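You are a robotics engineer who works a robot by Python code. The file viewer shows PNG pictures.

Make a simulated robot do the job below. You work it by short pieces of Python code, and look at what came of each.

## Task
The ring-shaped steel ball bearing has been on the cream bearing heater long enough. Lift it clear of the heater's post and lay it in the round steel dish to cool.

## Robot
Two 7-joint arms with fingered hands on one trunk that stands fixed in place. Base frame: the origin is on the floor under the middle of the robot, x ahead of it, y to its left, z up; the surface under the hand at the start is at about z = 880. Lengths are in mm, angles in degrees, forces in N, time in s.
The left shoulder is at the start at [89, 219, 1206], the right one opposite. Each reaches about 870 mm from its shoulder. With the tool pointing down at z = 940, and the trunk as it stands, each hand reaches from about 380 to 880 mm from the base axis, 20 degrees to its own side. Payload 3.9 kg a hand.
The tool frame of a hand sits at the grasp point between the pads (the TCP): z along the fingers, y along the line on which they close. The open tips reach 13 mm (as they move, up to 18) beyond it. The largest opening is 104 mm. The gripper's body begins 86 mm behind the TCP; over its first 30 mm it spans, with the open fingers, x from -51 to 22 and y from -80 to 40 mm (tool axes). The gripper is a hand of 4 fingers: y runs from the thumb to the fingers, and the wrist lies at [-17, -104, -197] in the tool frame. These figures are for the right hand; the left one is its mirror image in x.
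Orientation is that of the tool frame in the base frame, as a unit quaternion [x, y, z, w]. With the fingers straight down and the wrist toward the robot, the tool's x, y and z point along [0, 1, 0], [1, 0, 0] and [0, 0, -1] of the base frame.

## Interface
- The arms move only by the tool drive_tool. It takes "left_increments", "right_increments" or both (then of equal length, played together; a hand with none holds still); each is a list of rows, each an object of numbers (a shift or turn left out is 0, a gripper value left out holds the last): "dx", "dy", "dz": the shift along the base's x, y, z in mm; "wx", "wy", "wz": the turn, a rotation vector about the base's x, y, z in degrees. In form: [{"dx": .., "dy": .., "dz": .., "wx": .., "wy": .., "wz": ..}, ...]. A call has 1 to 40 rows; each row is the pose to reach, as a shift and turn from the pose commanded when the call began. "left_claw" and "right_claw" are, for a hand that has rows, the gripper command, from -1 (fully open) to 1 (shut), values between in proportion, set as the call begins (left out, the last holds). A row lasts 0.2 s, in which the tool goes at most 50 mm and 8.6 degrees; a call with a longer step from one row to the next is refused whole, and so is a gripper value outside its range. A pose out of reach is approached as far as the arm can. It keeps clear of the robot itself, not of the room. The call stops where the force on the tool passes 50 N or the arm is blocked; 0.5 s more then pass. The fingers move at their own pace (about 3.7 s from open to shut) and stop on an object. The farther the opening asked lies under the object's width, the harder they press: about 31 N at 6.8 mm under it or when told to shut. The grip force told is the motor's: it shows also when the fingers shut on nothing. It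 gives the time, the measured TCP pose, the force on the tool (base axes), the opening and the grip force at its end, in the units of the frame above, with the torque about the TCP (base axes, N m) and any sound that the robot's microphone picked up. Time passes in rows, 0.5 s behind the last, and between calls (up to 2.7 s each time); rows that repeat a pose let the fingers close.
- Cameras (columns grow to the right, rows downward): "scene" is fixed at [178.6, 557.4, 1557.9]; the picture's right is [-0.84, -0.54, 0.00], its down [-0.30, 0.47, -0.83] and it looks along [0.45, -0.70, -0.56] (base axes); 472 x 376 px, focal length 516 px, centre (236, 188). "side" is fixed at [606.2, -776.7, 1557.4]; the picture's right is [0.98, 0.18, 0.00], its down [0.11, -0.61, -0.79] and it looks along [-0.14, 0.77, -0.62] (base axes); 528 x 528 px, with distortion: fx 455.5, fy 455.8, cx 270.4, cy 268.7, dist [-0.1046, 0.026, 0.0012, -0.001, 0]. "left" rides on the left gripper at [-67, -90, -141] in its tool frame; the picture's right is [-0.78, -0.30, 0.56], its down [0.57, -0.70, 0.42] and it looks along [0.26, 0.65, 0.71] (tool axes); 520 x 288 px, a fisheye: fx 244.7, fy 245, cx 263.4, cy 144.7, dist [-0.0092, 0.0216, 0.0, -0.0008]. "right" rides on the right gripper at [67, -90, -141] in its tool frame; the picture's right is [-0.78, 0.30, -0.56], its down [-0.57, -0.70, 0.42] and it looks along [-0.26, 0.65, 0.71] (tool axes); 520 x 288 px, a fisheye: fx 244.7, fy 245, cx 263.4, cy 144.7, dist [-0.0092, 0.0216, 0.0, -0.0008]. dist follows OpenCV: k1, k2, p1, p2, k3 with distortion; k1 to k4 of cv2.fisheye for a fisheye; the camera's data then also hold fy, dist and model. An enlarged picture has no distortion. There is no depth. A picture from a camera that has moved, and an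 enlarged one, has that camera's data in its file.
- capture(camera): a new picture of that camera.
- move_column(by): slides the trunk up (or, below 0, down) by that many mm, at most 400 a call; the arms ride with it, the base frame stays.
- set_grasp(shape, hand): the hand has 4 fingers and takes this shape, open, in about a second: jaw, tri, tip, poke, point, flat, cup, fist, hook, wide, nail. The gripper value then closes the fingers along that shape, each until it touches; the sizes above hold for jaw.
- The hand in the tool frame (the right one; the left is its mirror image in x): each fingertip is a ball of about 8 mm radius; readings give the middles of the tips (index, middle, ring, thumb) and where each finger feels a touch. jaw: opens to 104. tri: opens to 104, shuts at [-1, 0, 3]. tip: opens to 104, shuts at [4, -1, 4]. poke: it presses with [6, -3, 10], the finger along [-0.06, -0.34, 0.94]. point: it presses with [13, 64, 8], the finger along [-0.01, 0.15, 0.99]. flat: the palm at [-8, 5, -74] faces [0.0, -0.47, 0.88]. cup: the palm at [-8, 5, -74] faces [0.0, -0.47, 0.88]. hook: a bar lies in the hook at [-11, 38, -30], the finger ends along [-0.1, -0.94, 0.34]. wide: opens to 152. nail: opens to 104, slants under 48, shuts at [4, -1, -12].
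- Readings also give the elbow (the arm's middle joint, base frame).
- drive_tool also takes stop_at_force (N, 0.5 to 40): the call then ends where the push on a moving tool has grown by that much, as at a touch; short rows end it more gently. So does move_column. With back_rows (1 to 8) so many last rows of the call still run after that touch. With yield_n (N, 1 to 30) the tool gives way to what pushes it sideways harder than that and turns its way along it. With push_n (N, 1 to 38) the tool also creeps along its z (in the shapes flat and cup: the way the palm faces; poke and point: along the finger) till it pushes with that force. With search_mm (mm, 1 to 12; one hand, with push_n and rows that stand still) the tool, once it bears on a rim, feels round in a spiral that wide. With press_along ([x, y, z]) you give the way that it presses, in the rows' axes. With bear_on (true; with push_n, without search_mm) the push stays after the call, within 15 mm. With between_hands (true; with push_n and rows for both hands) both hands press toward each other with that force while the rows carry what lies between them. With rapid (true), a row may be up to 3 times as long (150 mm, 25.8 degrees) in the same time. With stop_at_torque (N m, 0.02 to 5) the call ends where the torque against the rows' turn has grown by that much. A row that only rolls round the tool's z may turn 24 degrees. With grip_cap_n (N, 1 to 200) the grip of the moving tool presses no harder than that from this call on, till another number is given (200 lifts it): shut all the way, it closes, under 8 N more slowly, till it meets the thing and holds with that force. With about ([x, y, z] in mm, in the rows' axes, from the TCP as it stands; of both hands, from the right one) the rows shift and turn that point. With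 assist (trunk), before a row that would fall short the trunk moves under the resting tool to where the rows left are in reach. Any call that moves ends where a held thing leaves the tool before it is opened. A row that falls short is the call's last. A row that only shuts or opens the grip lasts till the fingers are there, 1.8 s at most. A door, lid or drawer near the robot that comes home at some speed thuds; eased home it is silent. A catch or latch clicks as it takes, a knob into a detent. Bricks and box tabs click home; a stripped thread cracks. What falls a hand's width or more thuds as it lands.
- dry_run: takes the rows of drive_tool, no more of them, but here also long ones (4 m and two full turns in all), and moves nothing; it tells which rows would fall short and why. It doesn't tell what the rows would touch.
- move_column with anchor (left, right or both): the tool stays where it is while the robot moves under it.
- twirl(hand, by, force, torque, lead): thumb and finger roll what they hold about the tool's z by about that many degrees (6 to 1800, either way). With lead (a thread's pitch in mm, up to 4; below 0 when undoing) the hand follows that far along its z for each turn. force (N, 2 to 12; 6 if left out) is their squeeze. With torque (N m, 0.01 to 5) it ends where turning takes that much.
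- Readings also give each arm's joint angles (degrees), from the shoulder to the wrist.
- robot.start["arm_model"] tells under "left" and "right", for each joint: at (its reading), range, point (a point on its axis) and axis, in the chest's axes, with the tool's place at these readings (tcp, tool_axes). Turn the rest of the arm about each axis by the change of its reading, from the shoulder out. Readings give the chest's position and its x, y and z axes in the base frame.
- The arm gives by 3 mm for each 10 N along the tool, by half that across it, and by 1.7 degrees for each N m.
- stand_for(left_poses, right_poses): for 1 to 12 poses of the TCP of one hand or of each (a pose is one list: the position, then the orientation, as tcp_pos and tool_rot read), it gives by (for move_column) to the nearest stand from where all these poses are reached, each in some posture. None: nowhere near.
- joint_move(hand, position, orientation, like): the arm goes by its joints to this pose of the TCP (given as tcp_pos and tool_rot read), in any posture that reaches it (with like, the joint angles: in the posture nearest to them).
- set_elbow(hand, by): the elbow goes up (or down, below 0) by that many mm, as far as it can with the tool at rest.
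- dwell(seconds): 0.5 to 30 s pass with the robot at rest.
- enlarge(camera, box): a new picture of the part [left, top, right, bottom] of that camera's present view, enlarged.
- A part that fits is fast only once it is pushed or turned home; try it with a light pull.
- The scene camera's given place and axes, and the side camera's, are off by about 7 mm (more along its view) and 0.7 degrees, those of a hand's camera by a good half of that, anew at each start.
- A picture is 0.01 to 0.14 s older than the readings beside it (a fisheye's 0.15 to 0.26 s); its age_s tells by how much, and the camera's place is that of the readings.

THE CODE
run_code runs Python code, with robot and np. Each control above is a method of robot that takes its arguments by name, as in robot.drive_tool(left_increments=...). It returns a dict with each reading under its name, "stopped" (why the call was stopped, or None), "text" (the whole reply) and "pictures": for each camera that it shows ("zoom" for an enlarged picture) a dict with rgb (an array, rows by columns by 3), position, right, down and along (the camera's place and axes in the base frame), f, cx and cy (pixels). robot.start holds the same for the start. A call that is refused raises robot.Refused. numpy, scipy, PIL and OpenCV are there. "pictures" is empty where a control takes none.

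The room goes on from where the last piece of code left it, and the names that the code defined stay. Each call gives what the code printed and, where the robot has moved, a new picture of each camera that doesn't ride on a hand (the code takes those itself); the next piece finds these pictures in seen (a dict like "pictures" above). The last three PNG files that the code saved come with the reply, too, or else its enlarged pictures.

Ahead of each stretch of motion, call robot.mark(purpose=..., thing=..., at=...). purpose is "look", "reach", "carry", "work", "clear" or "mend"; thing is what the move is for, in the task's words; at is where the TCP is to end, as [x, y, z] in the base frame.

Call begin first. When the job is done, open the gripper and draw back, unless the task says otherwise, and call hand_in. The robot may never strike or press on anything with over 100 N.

Request:
begin()

```text
The code runs in /workdir/runs/start0.
time: 0.0
left_tcp_pos: [575.4, 190.7, 1254.3]
left_tool_rot: [0.708, 0.706, -0.001, 0.0]
left_ft_force: [0.9, 0.3, 0.8]
left_torque: [0.0, 0.03, -0.02]
left_opening: 103.7
left_grip_force: 0.1
left_shape: jaw
left_fingertips: [[-11.7, 59.1, 3.0], [11.0, 60.2, 4.4], [35.0, 59.6, -0.2], [-0.4, -60.4, 1.4]]
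left_joint angles: [66.6, 49.7, -18.0, 110.1, 58.1, -115.2, 47.6]
left_elbow: [328.4, 383.2, 1178.8]
right_tcp_pos: [521.7, -307.7, 1235.7]
right_tool_rot: [0.708, 0.707, 0.001, 0.0]
right_ft_force: [0.1, 0.3, 0.2]
right_torque: [-0.04, 0.0, -0.03]
right_opening: 103.8
right_grip_force: 0.2
right_shape: jaw
right_fingertips: [[12.2, 59.4, 2.9], [-10.9, 59.9, 3.9], [-35.4, 58.1, 0.5], [-0.5, -60.1, 0.7]]
right_joint angles: [46.8, 87.1, -8.0, 120.3, 84.8, -93.4, 43.5]
right_elbow: [178.7, -494.9, 1231.5]
trunk travel left (down, up): [-647.0, 293.0]
chest position: [-0.9, -0.0, 1193.5]
chest axes: [[1.0, -0.0002, -0.0002], [0.0002, 1.0, 0.0], [0.0002, 0.0, 1.0]]
at 0 s; pictures: scene, side
```

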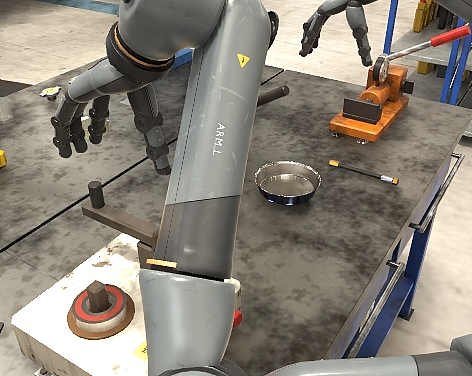

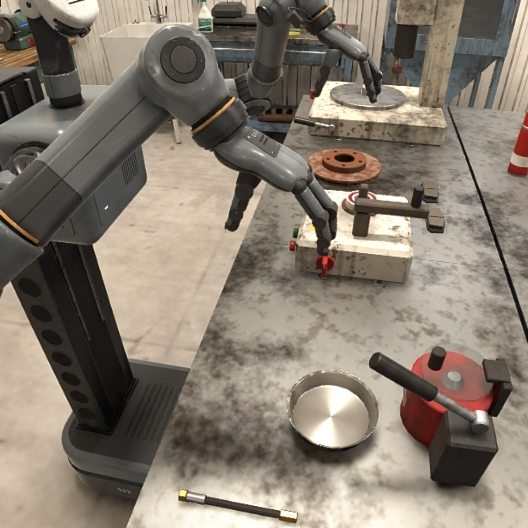

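```python
from PIL import Image
import cv2
print(robot.start.keys())
def save(p,name,scale=1):
    im=Image.fromarray(p['rgb'])
    if scale!=1: im=im.resize((int(im.width*scale),int(im.height*scale)),Image.LANCZOS)
    im.save(name)
z1=robot.enlarge(camera='scene',box=[0,160,216,376])
z2=robot.enlarge(camera='side',box=[280,150,460,300])
print(z1['text']);print(z2['text'])
print({k:v for k,v in z1['pictures']['zoom'].items() if k!='rgb'}, z1['pictures']['zoom']['rgb'].shape)
l=robot.capture(camera='left')
save(z1['pictures']['zoom'],'a.png');save(z2['pictures']['zoom'],'b.png');save(l['pictures']['left'],'c.png',2)
print({k:v for k,v in l['pictures']['left'].items() if k!='rgb'})
```

```text
dict_keys(['stopped', 'text', 'time', 'left_tcp_pos', 'left_tool_rot', 'left_ft_force', 'left_torque', 'left_opening', 'left_grip_force', 'left_shape', 'left_fingertips', 'left_joint angles', 'left_elbow', 'right_tcp_pos', 'right_tool_rot', 'right_ft_force', 'right_torque', 'right_opening', 'right_grip_force', 'right_shape', 'right_fingertips', 'right_joint angles', 'right_elbow', 'trunk travel left (down, up)', 'chest position', 'chest axes', 'pictures', 'arm_model'])
1.74 times; it has an f, cx and cy of its own
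2.85 times; it has an f, cx and cy of its own
{'position': array([ 178.6,  557.4, 1557.9]), 'right': array([-0.8394, -0.5436,  0.    ]), 'down': array([-0.3041,  0.4696, -0.8288]), 'along': array([ 0.4505, -0.6957, -0.5595]), 'f': 899.1, 'cx': 410.8, 'cy': 48.7, 'age_s': 0.059} (376, 472, 3)
{'position': array([ 485.8,  122.6, 1393.6]), 'right': array([-0.2965, -0.7758, -0.557 ]), 'down': array([-0.702 ,  0.5725, -0.4237]), 'along': array([ 0.6475,  0.2653, -0.7143]), 'f': 244.7, 'cx': 263.4, 'cy': 144.7, 'fy': 245.0, 'dist': array([-0.0092,  0.0216,  0.    , -0.0008]), 'model': 'fisheye', 'age_s': 0.183}
at 0 s; pictures: a.png, b.png, c.png
```

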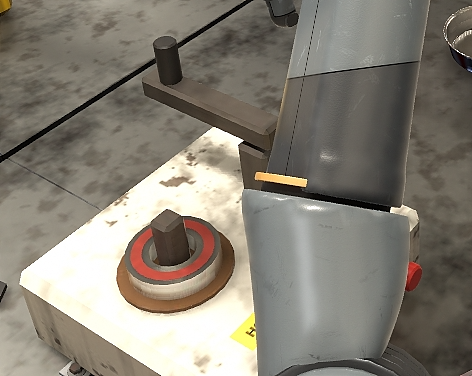

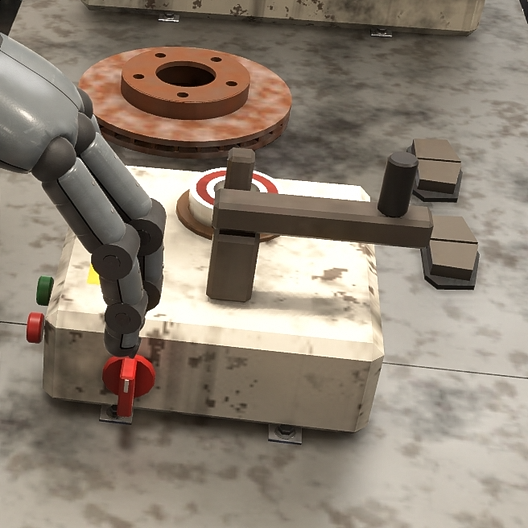

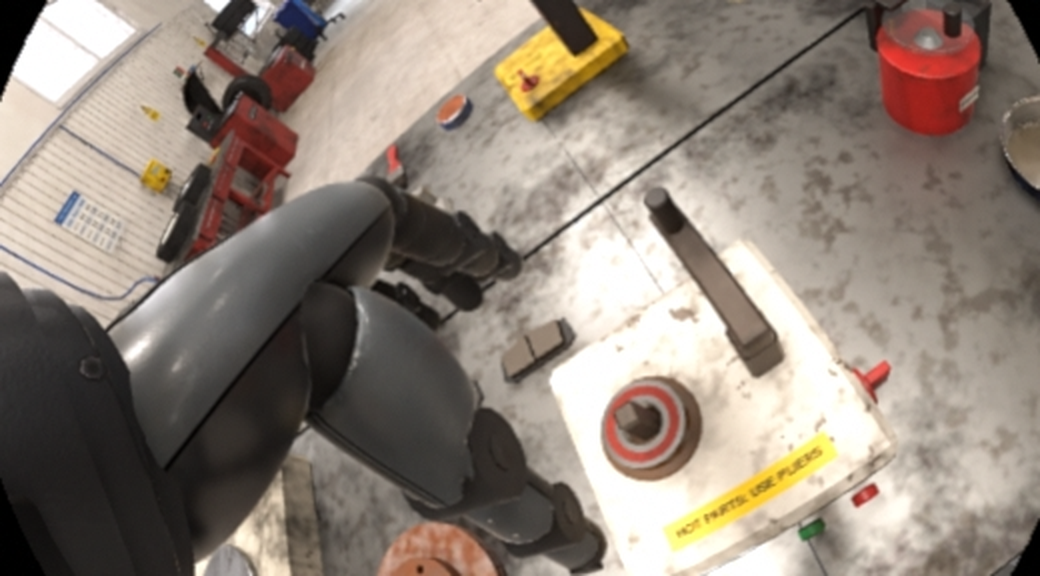

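```python
r=robot.capture(camera='right')
save(r['pictures']['right'],'a.png',2)
s=robot.capture(camera='side'); save(s['pictures']['side'],'b.png',2)
c=robot.capture(camera='scene'); save(c['pictures']['scene'],'c.png',2)
```

```text
at 0 s; pictures: a.png, b.png, c.png
```

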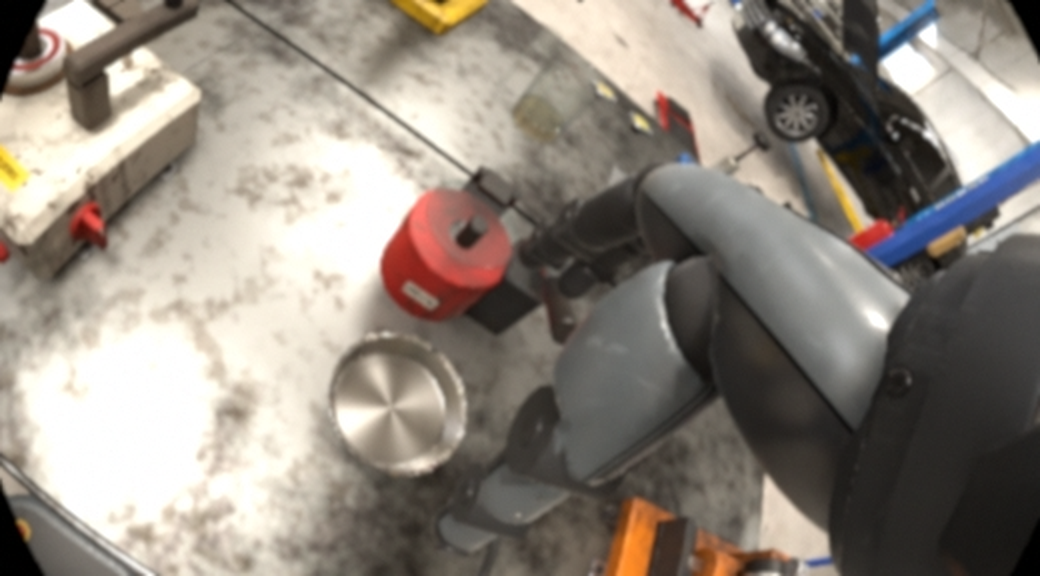

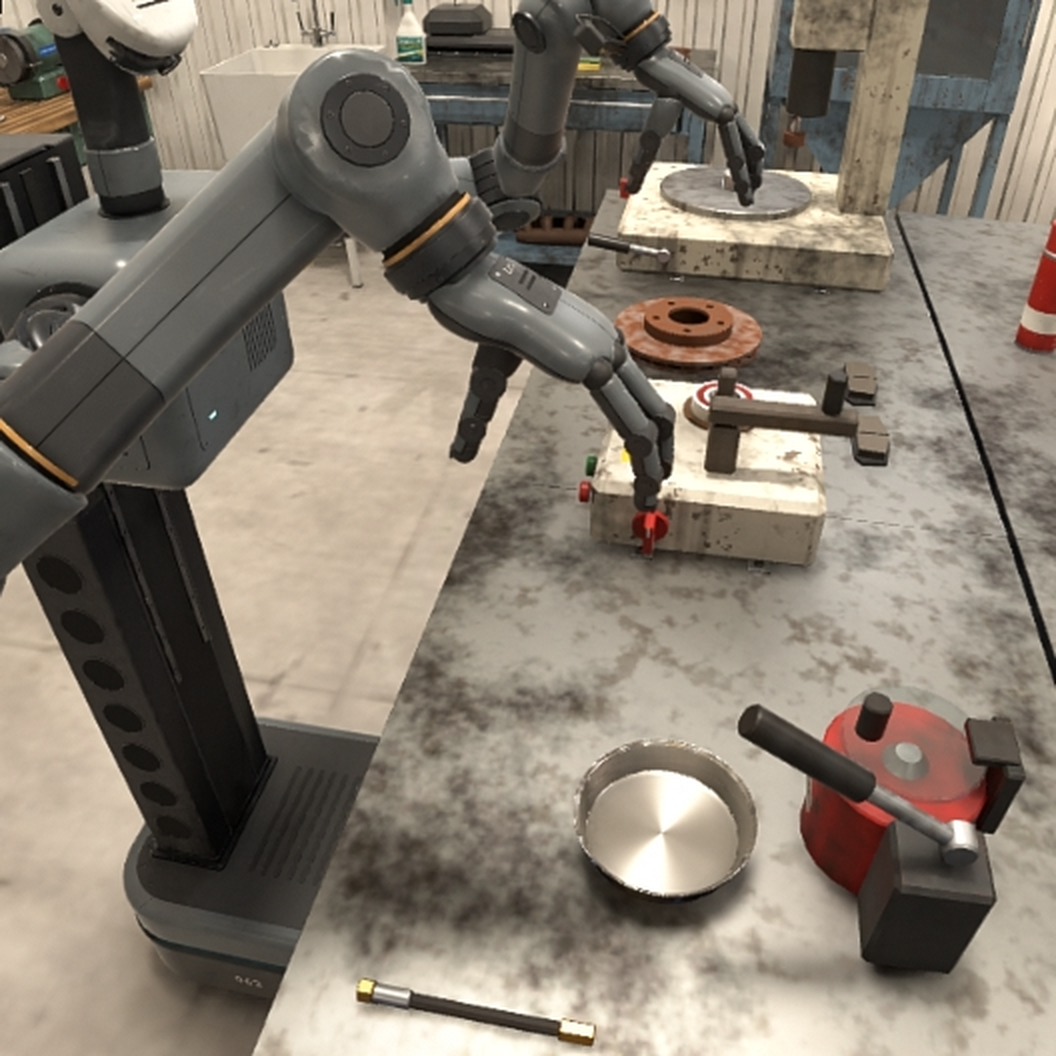

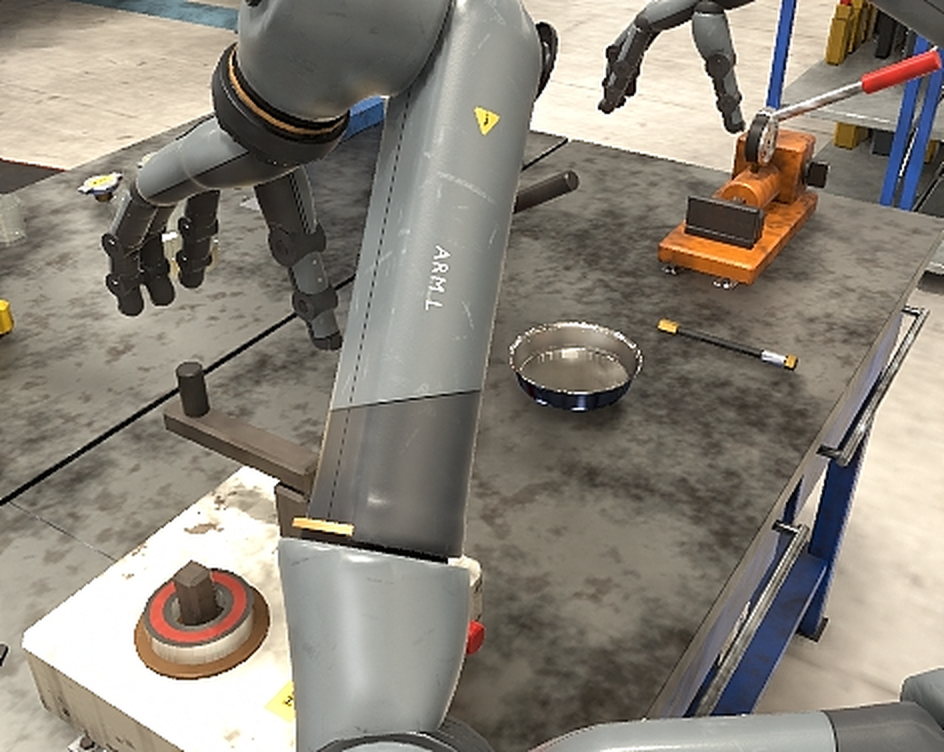

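```python
def zoom(cam,box,name,scale=1):
    z=robot.enlarge(camera=cam,box=box)['pictures']['zoom']; save(z,name,scale); return z
za=zoom('left',[290,170,460,288],'a.png',2)
zb=zoom('side',[270,70,460,200],'b.png',2)
zc=zoom('left',[170,0,340,120],'c.png',2)
```

```text
at 0 s; pictures: a.png, b.png, c.png
```

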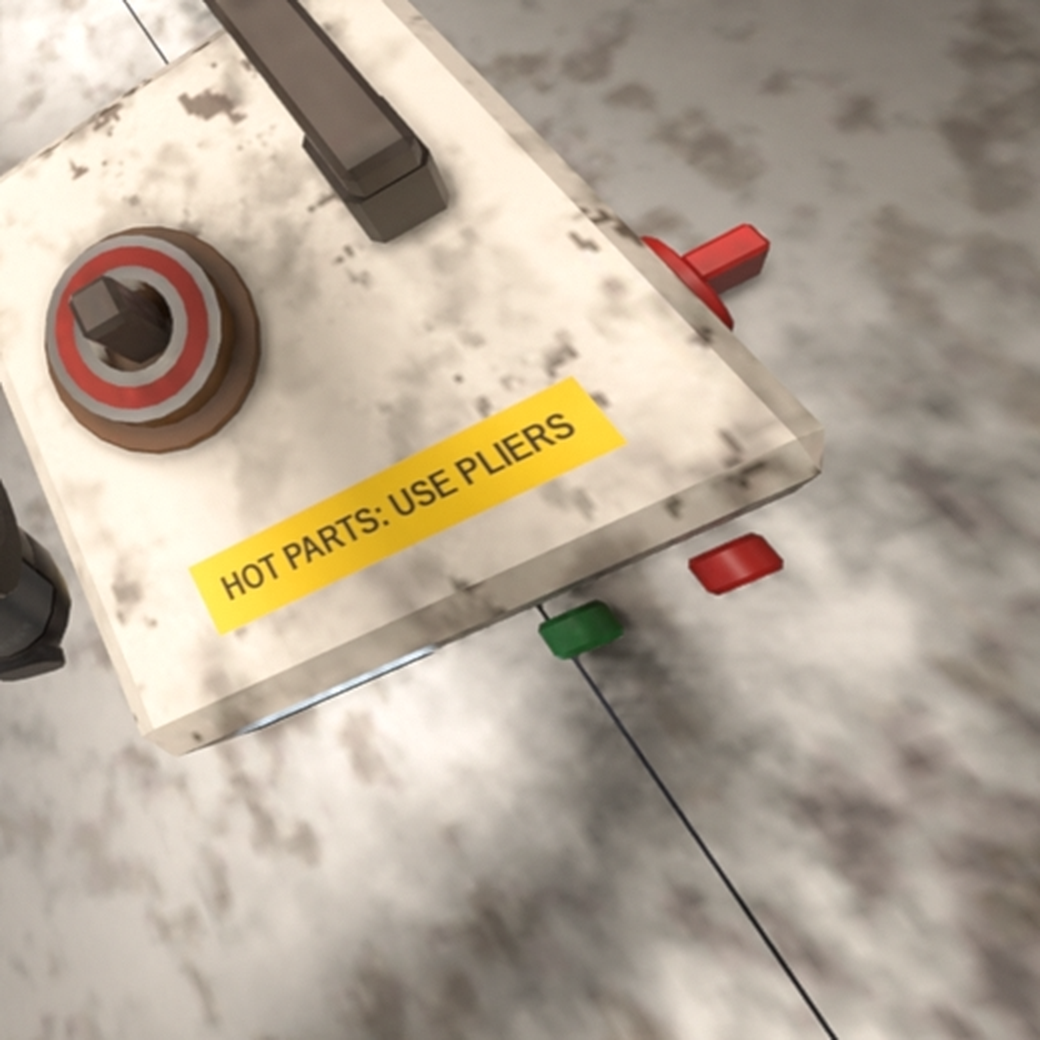

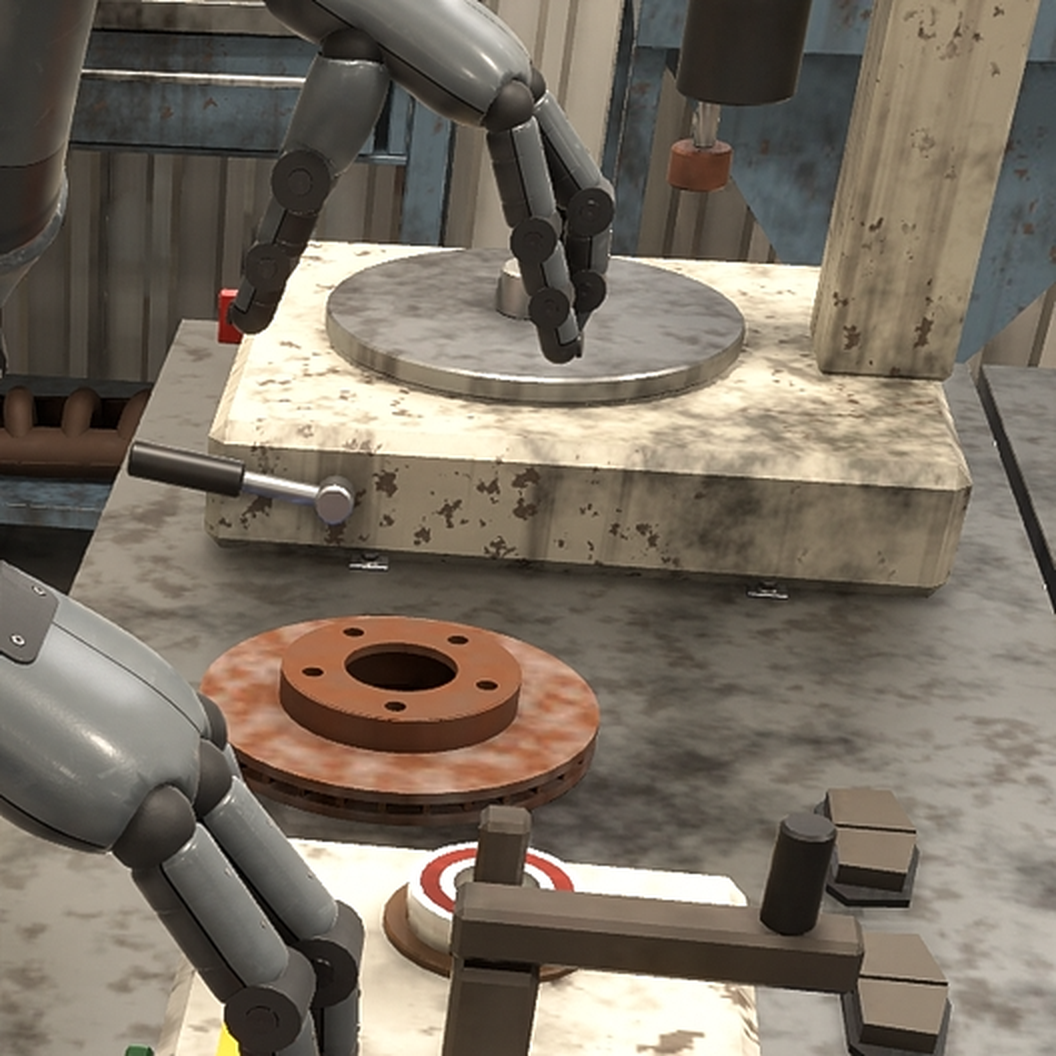

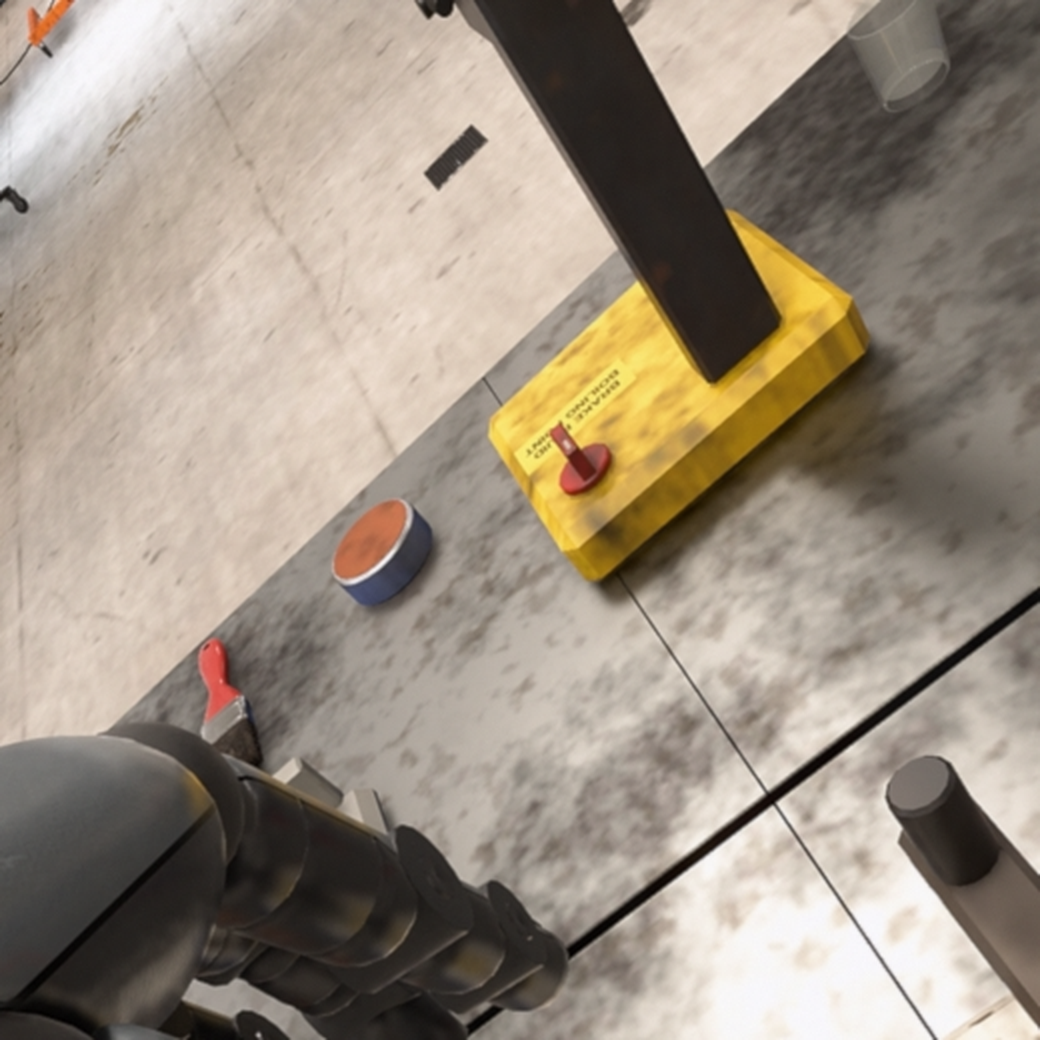

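```python
za=zoom('right',[240,0,420,130],'a.png',2)
zb=zoom('scene',[0,50,170,200],'b.png',2)
zc=zoom('right',[200,80,380,288],'c.png',2)
```

```text
at 0 s; pictures: a.png, b.png, c.png
```

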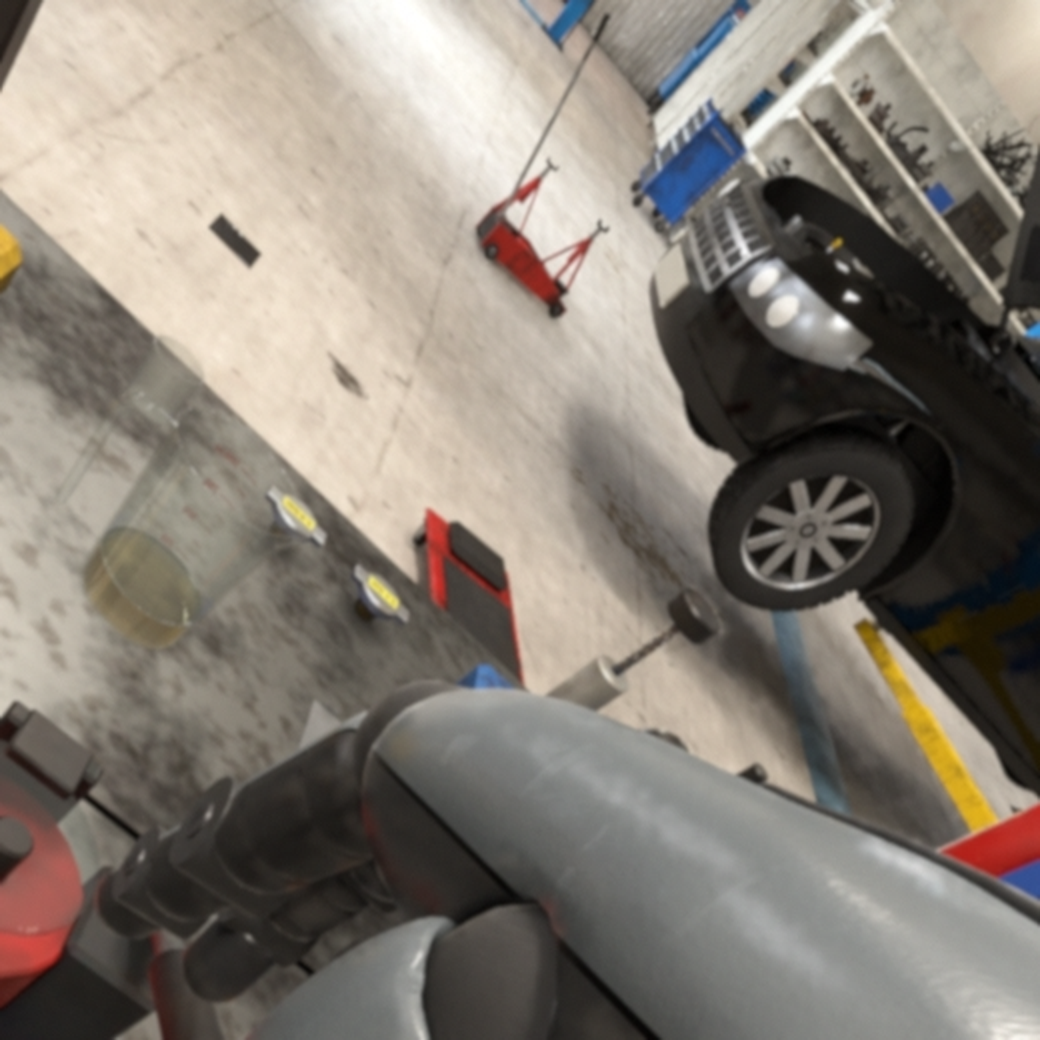

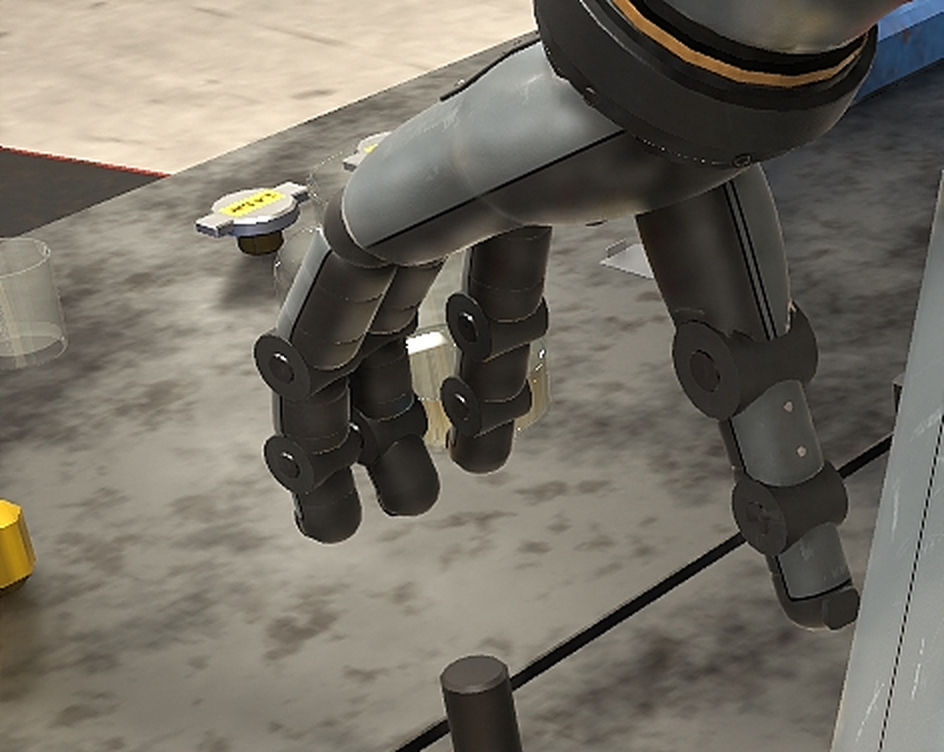

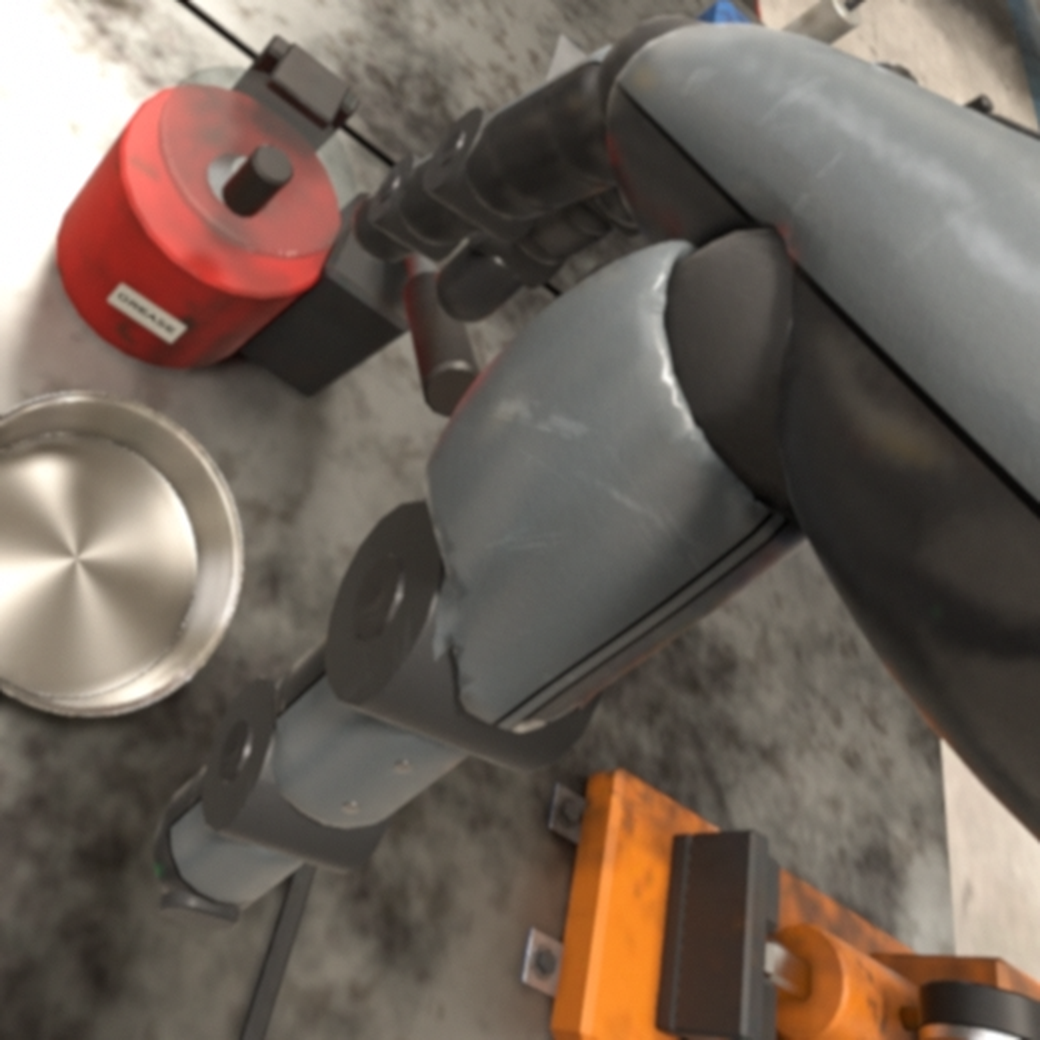

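```python
za=zoom('scene',[0,260,150,376],'a.png',2)
zb=zoom('scene',[300,0,472,200],'b.png',2)
zc=zoom('right',[0,0,150,160],'c.png',2)
```

```text
at 0 s; pictures: a.png, b.png, c.png
```

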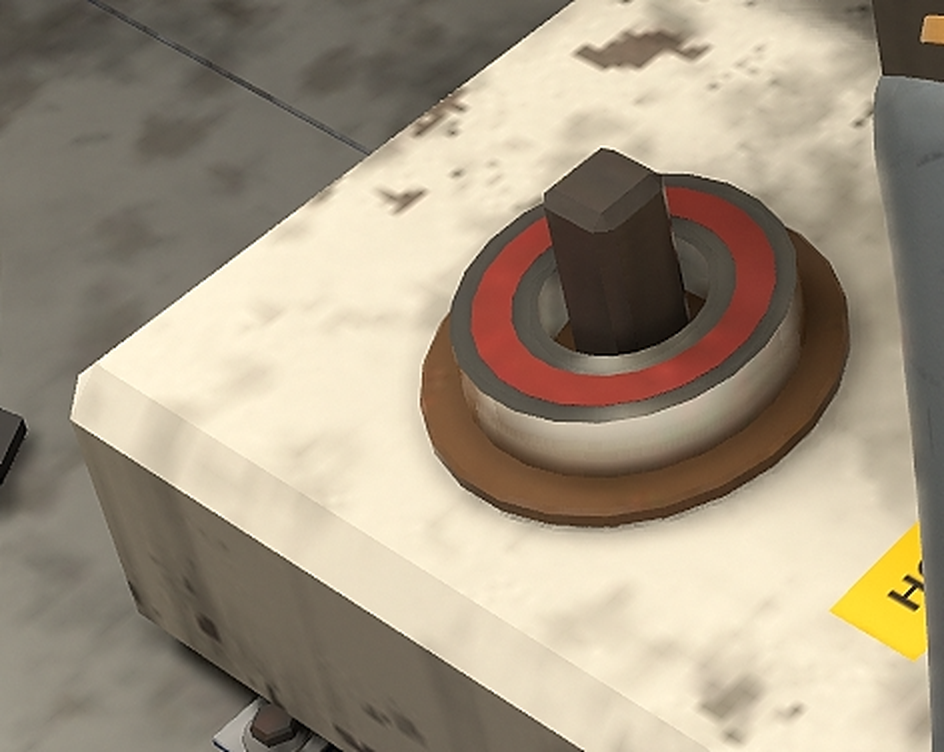

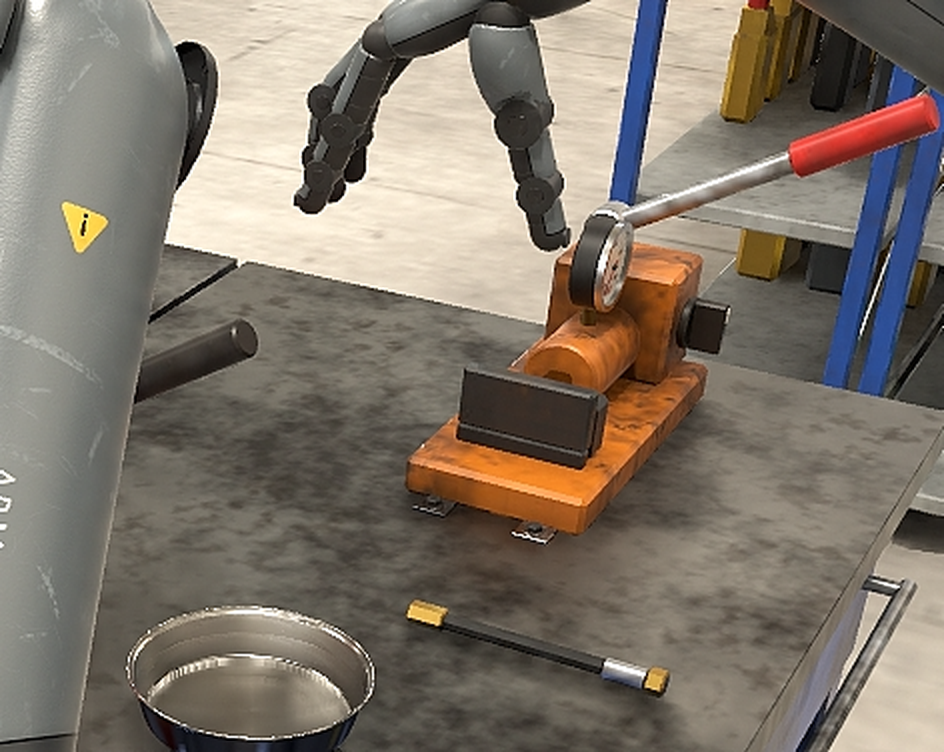

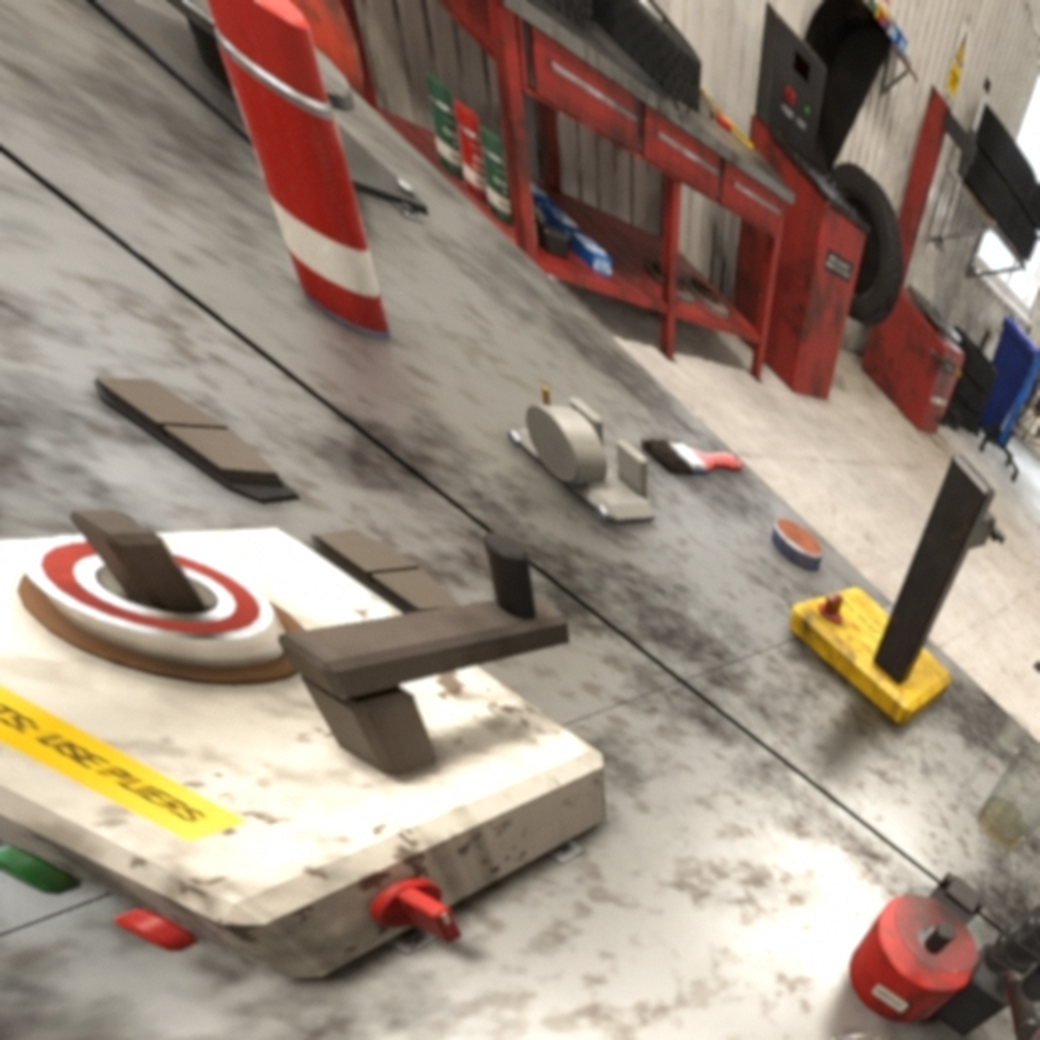

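```python
za=zoom('left',[90,130,330,288],'a.png',2)
zb=zoom('side',[400,80,528,330],'b.png',2)
zc=zoom('scene',[300,150,472,376],'c.png',2)
```

```text
at 0 s; pictures: a.png, b.png, c.png
```

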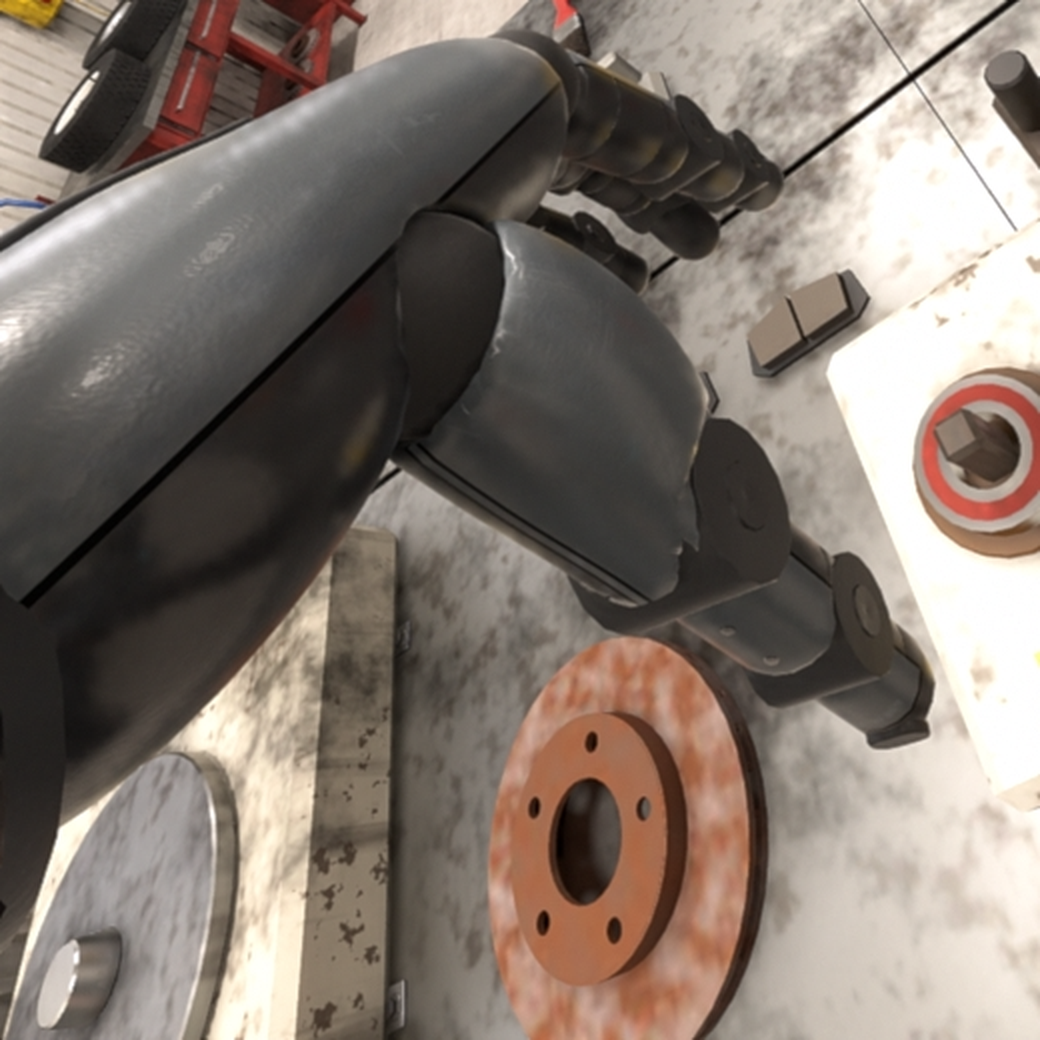

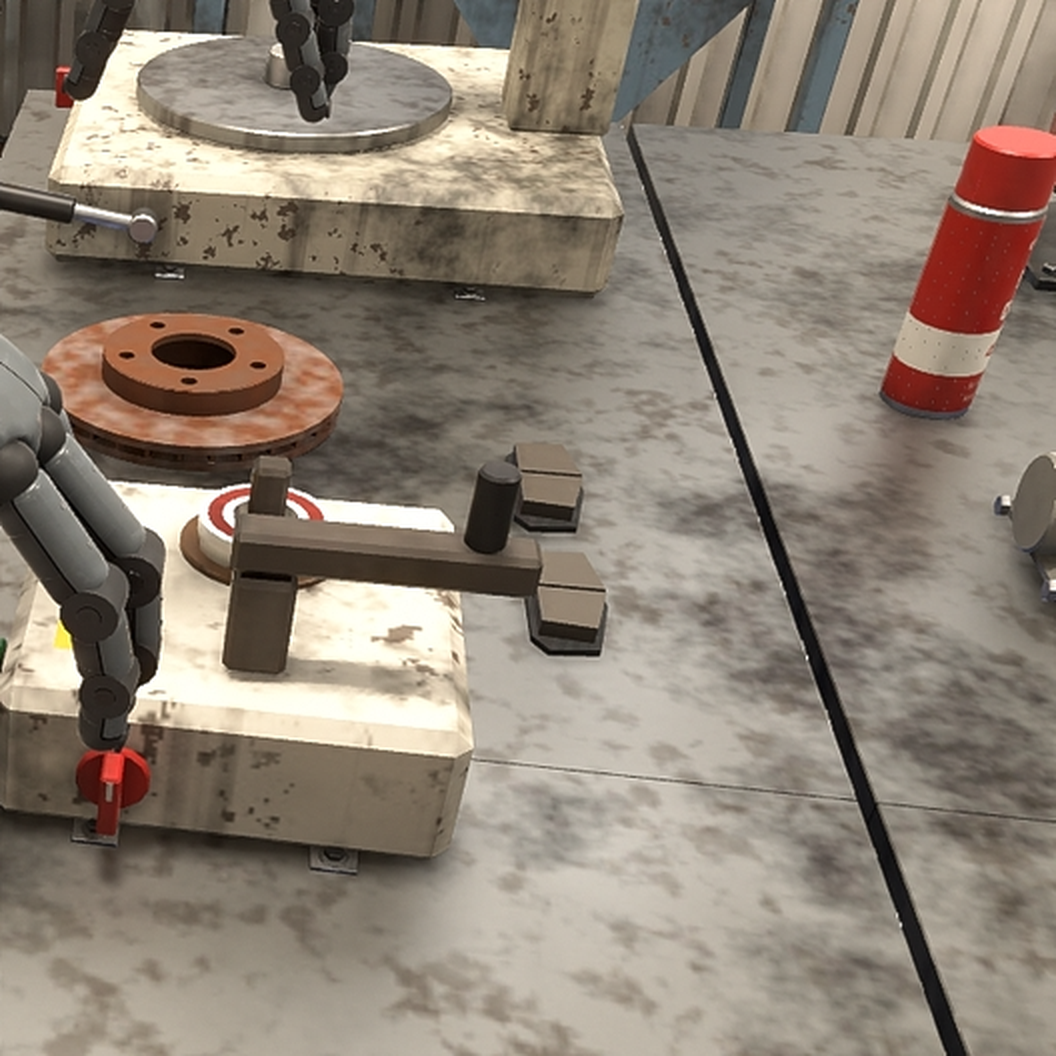

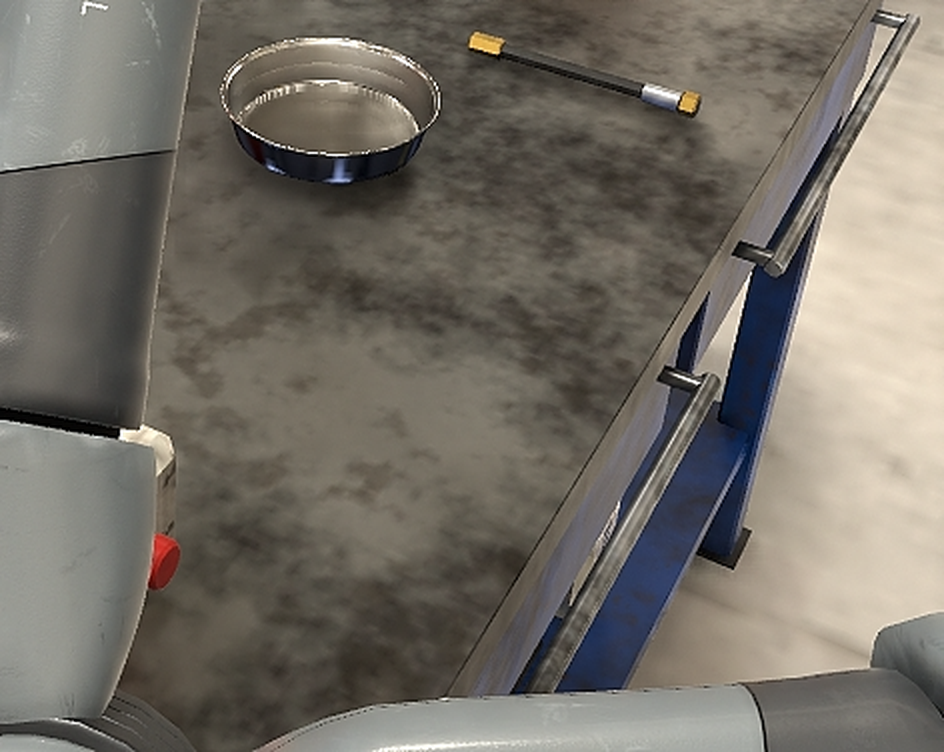

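```python
def ray(p,u,v):
    if 'dist' in p and p.get('dist') is not None:
        K=np.array([[p['f'],0,p['cx']],[0,p.get('fy',p['f']),p['cy']],[0,0,1.]])
        pt=np.array([[[u,v]]],float)
        if p.get('model')=='fisheye': x,y=cv2.fisheye.undistortPoints(pt,K,np.array(p['dist'],float))[0,0]
        else: x,y=cv2.undistortPoints(pt,K,np.array(p['dist'],float))[0,0]
    else: x,y=(u-p['cx'])/p['f'],(v-p['cy'])/p['f']
    d=x*np.array(p['right'])+y*np.array(p['down'])+np.array(p['along'])
    return np.array(p['position'],float),d/np.linalg.norm(d)
def onz(p,u,v,z):
    o,d=ray(p,u,v); return o+d*(z-o[2])/d[2]
def tri(rs):
    A=np.zeros((3,3));b=np.zeros(3)
    for o,d in rs:
        M=np.eye(3)-np.outer(d,d);A+=M;b+=M@o
    X=np.linalg.solve(A,b)
    return X,[round(float(np.linalg.norm(np.cross(X-o,d))),1) for o,d in rs]
def proj(p,X):
    X=np.atleast_2d(X)-np.array(p['position']); c=np.stack([X@p['right'],X@p['down'],X@p['along']],1)
    if p.get('dist') is not None:
        K=np.array([[p['f'],0,p['cx']],[0,p.get('fy',p['f']),p['cy']],[0,0,1.]])
        if p.get('model')=='fisheye': return cv2.fisheye.projectPoints(c[None],np.zeros(3),np.zeros(3),K,np.array(p['dist'],float))[0].reshape(-1,2)
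        return cv2.projectPoints(c,np.zeros(3),np.zeros(3),K,np.array(p['dist'],float))[0].reshape(-1,2)
    return np.stack([p['cx']+p['f']*c[:,0]/c[:,2],p['cy']+p['f']*c[:,1]/c[:,2]],1)
np.set_printoptions(precision=1,suppress=True)
Zs=zoom('scene',[55,268,145,348],'a.png',2)
Zd=zoom('side',[330,170,400,240],'b.png',2)
Zl=zoom('left',[290,180,360,250],'c.png',2)
for z in (Zs,Zd,Zl): print({k:(v.tolist() if hasattr(v,'tolist') else v) for k,v in z.items() if k!='rgb'})
```

```text
{'position': [178.6, 557.4, 1557.9], 'right': [-0.8394, -0.5436, 0.0], 'down': [-0.3041, 0.4696, -0.8288], 'along': [0.4505, -0.6957, -0.5595], 'f': 2427.7, 'cx': 875.2, 'cy': -376.0, 'age_s': 0.059}
{'position': [606.2, -776.7, 1557.4], 'right': [0.983, 0.1838, 0.0], 'down': [0.1138, -0.6087, -0.7852], 'along': [-0.1443, 0.7718, -0.6193], 'f': 3351.1, 'cx': -439.9, 'cy': 738.1, 'age_s': 0.045}
{'position': [485.8, 122.6, 1393.6], 'right': [-0.2965, -0.7758, -0.557], 'down': [-0.702, 0.5725, -0.4237], 'along': [0.6475, 0.2653, -0.7143], 'f': 1524.4, 'cx': -164.8, 'cy': -222.1, 'age_s': 0.183}
at 0 s; pictures: a.png, b.png, c.png
```

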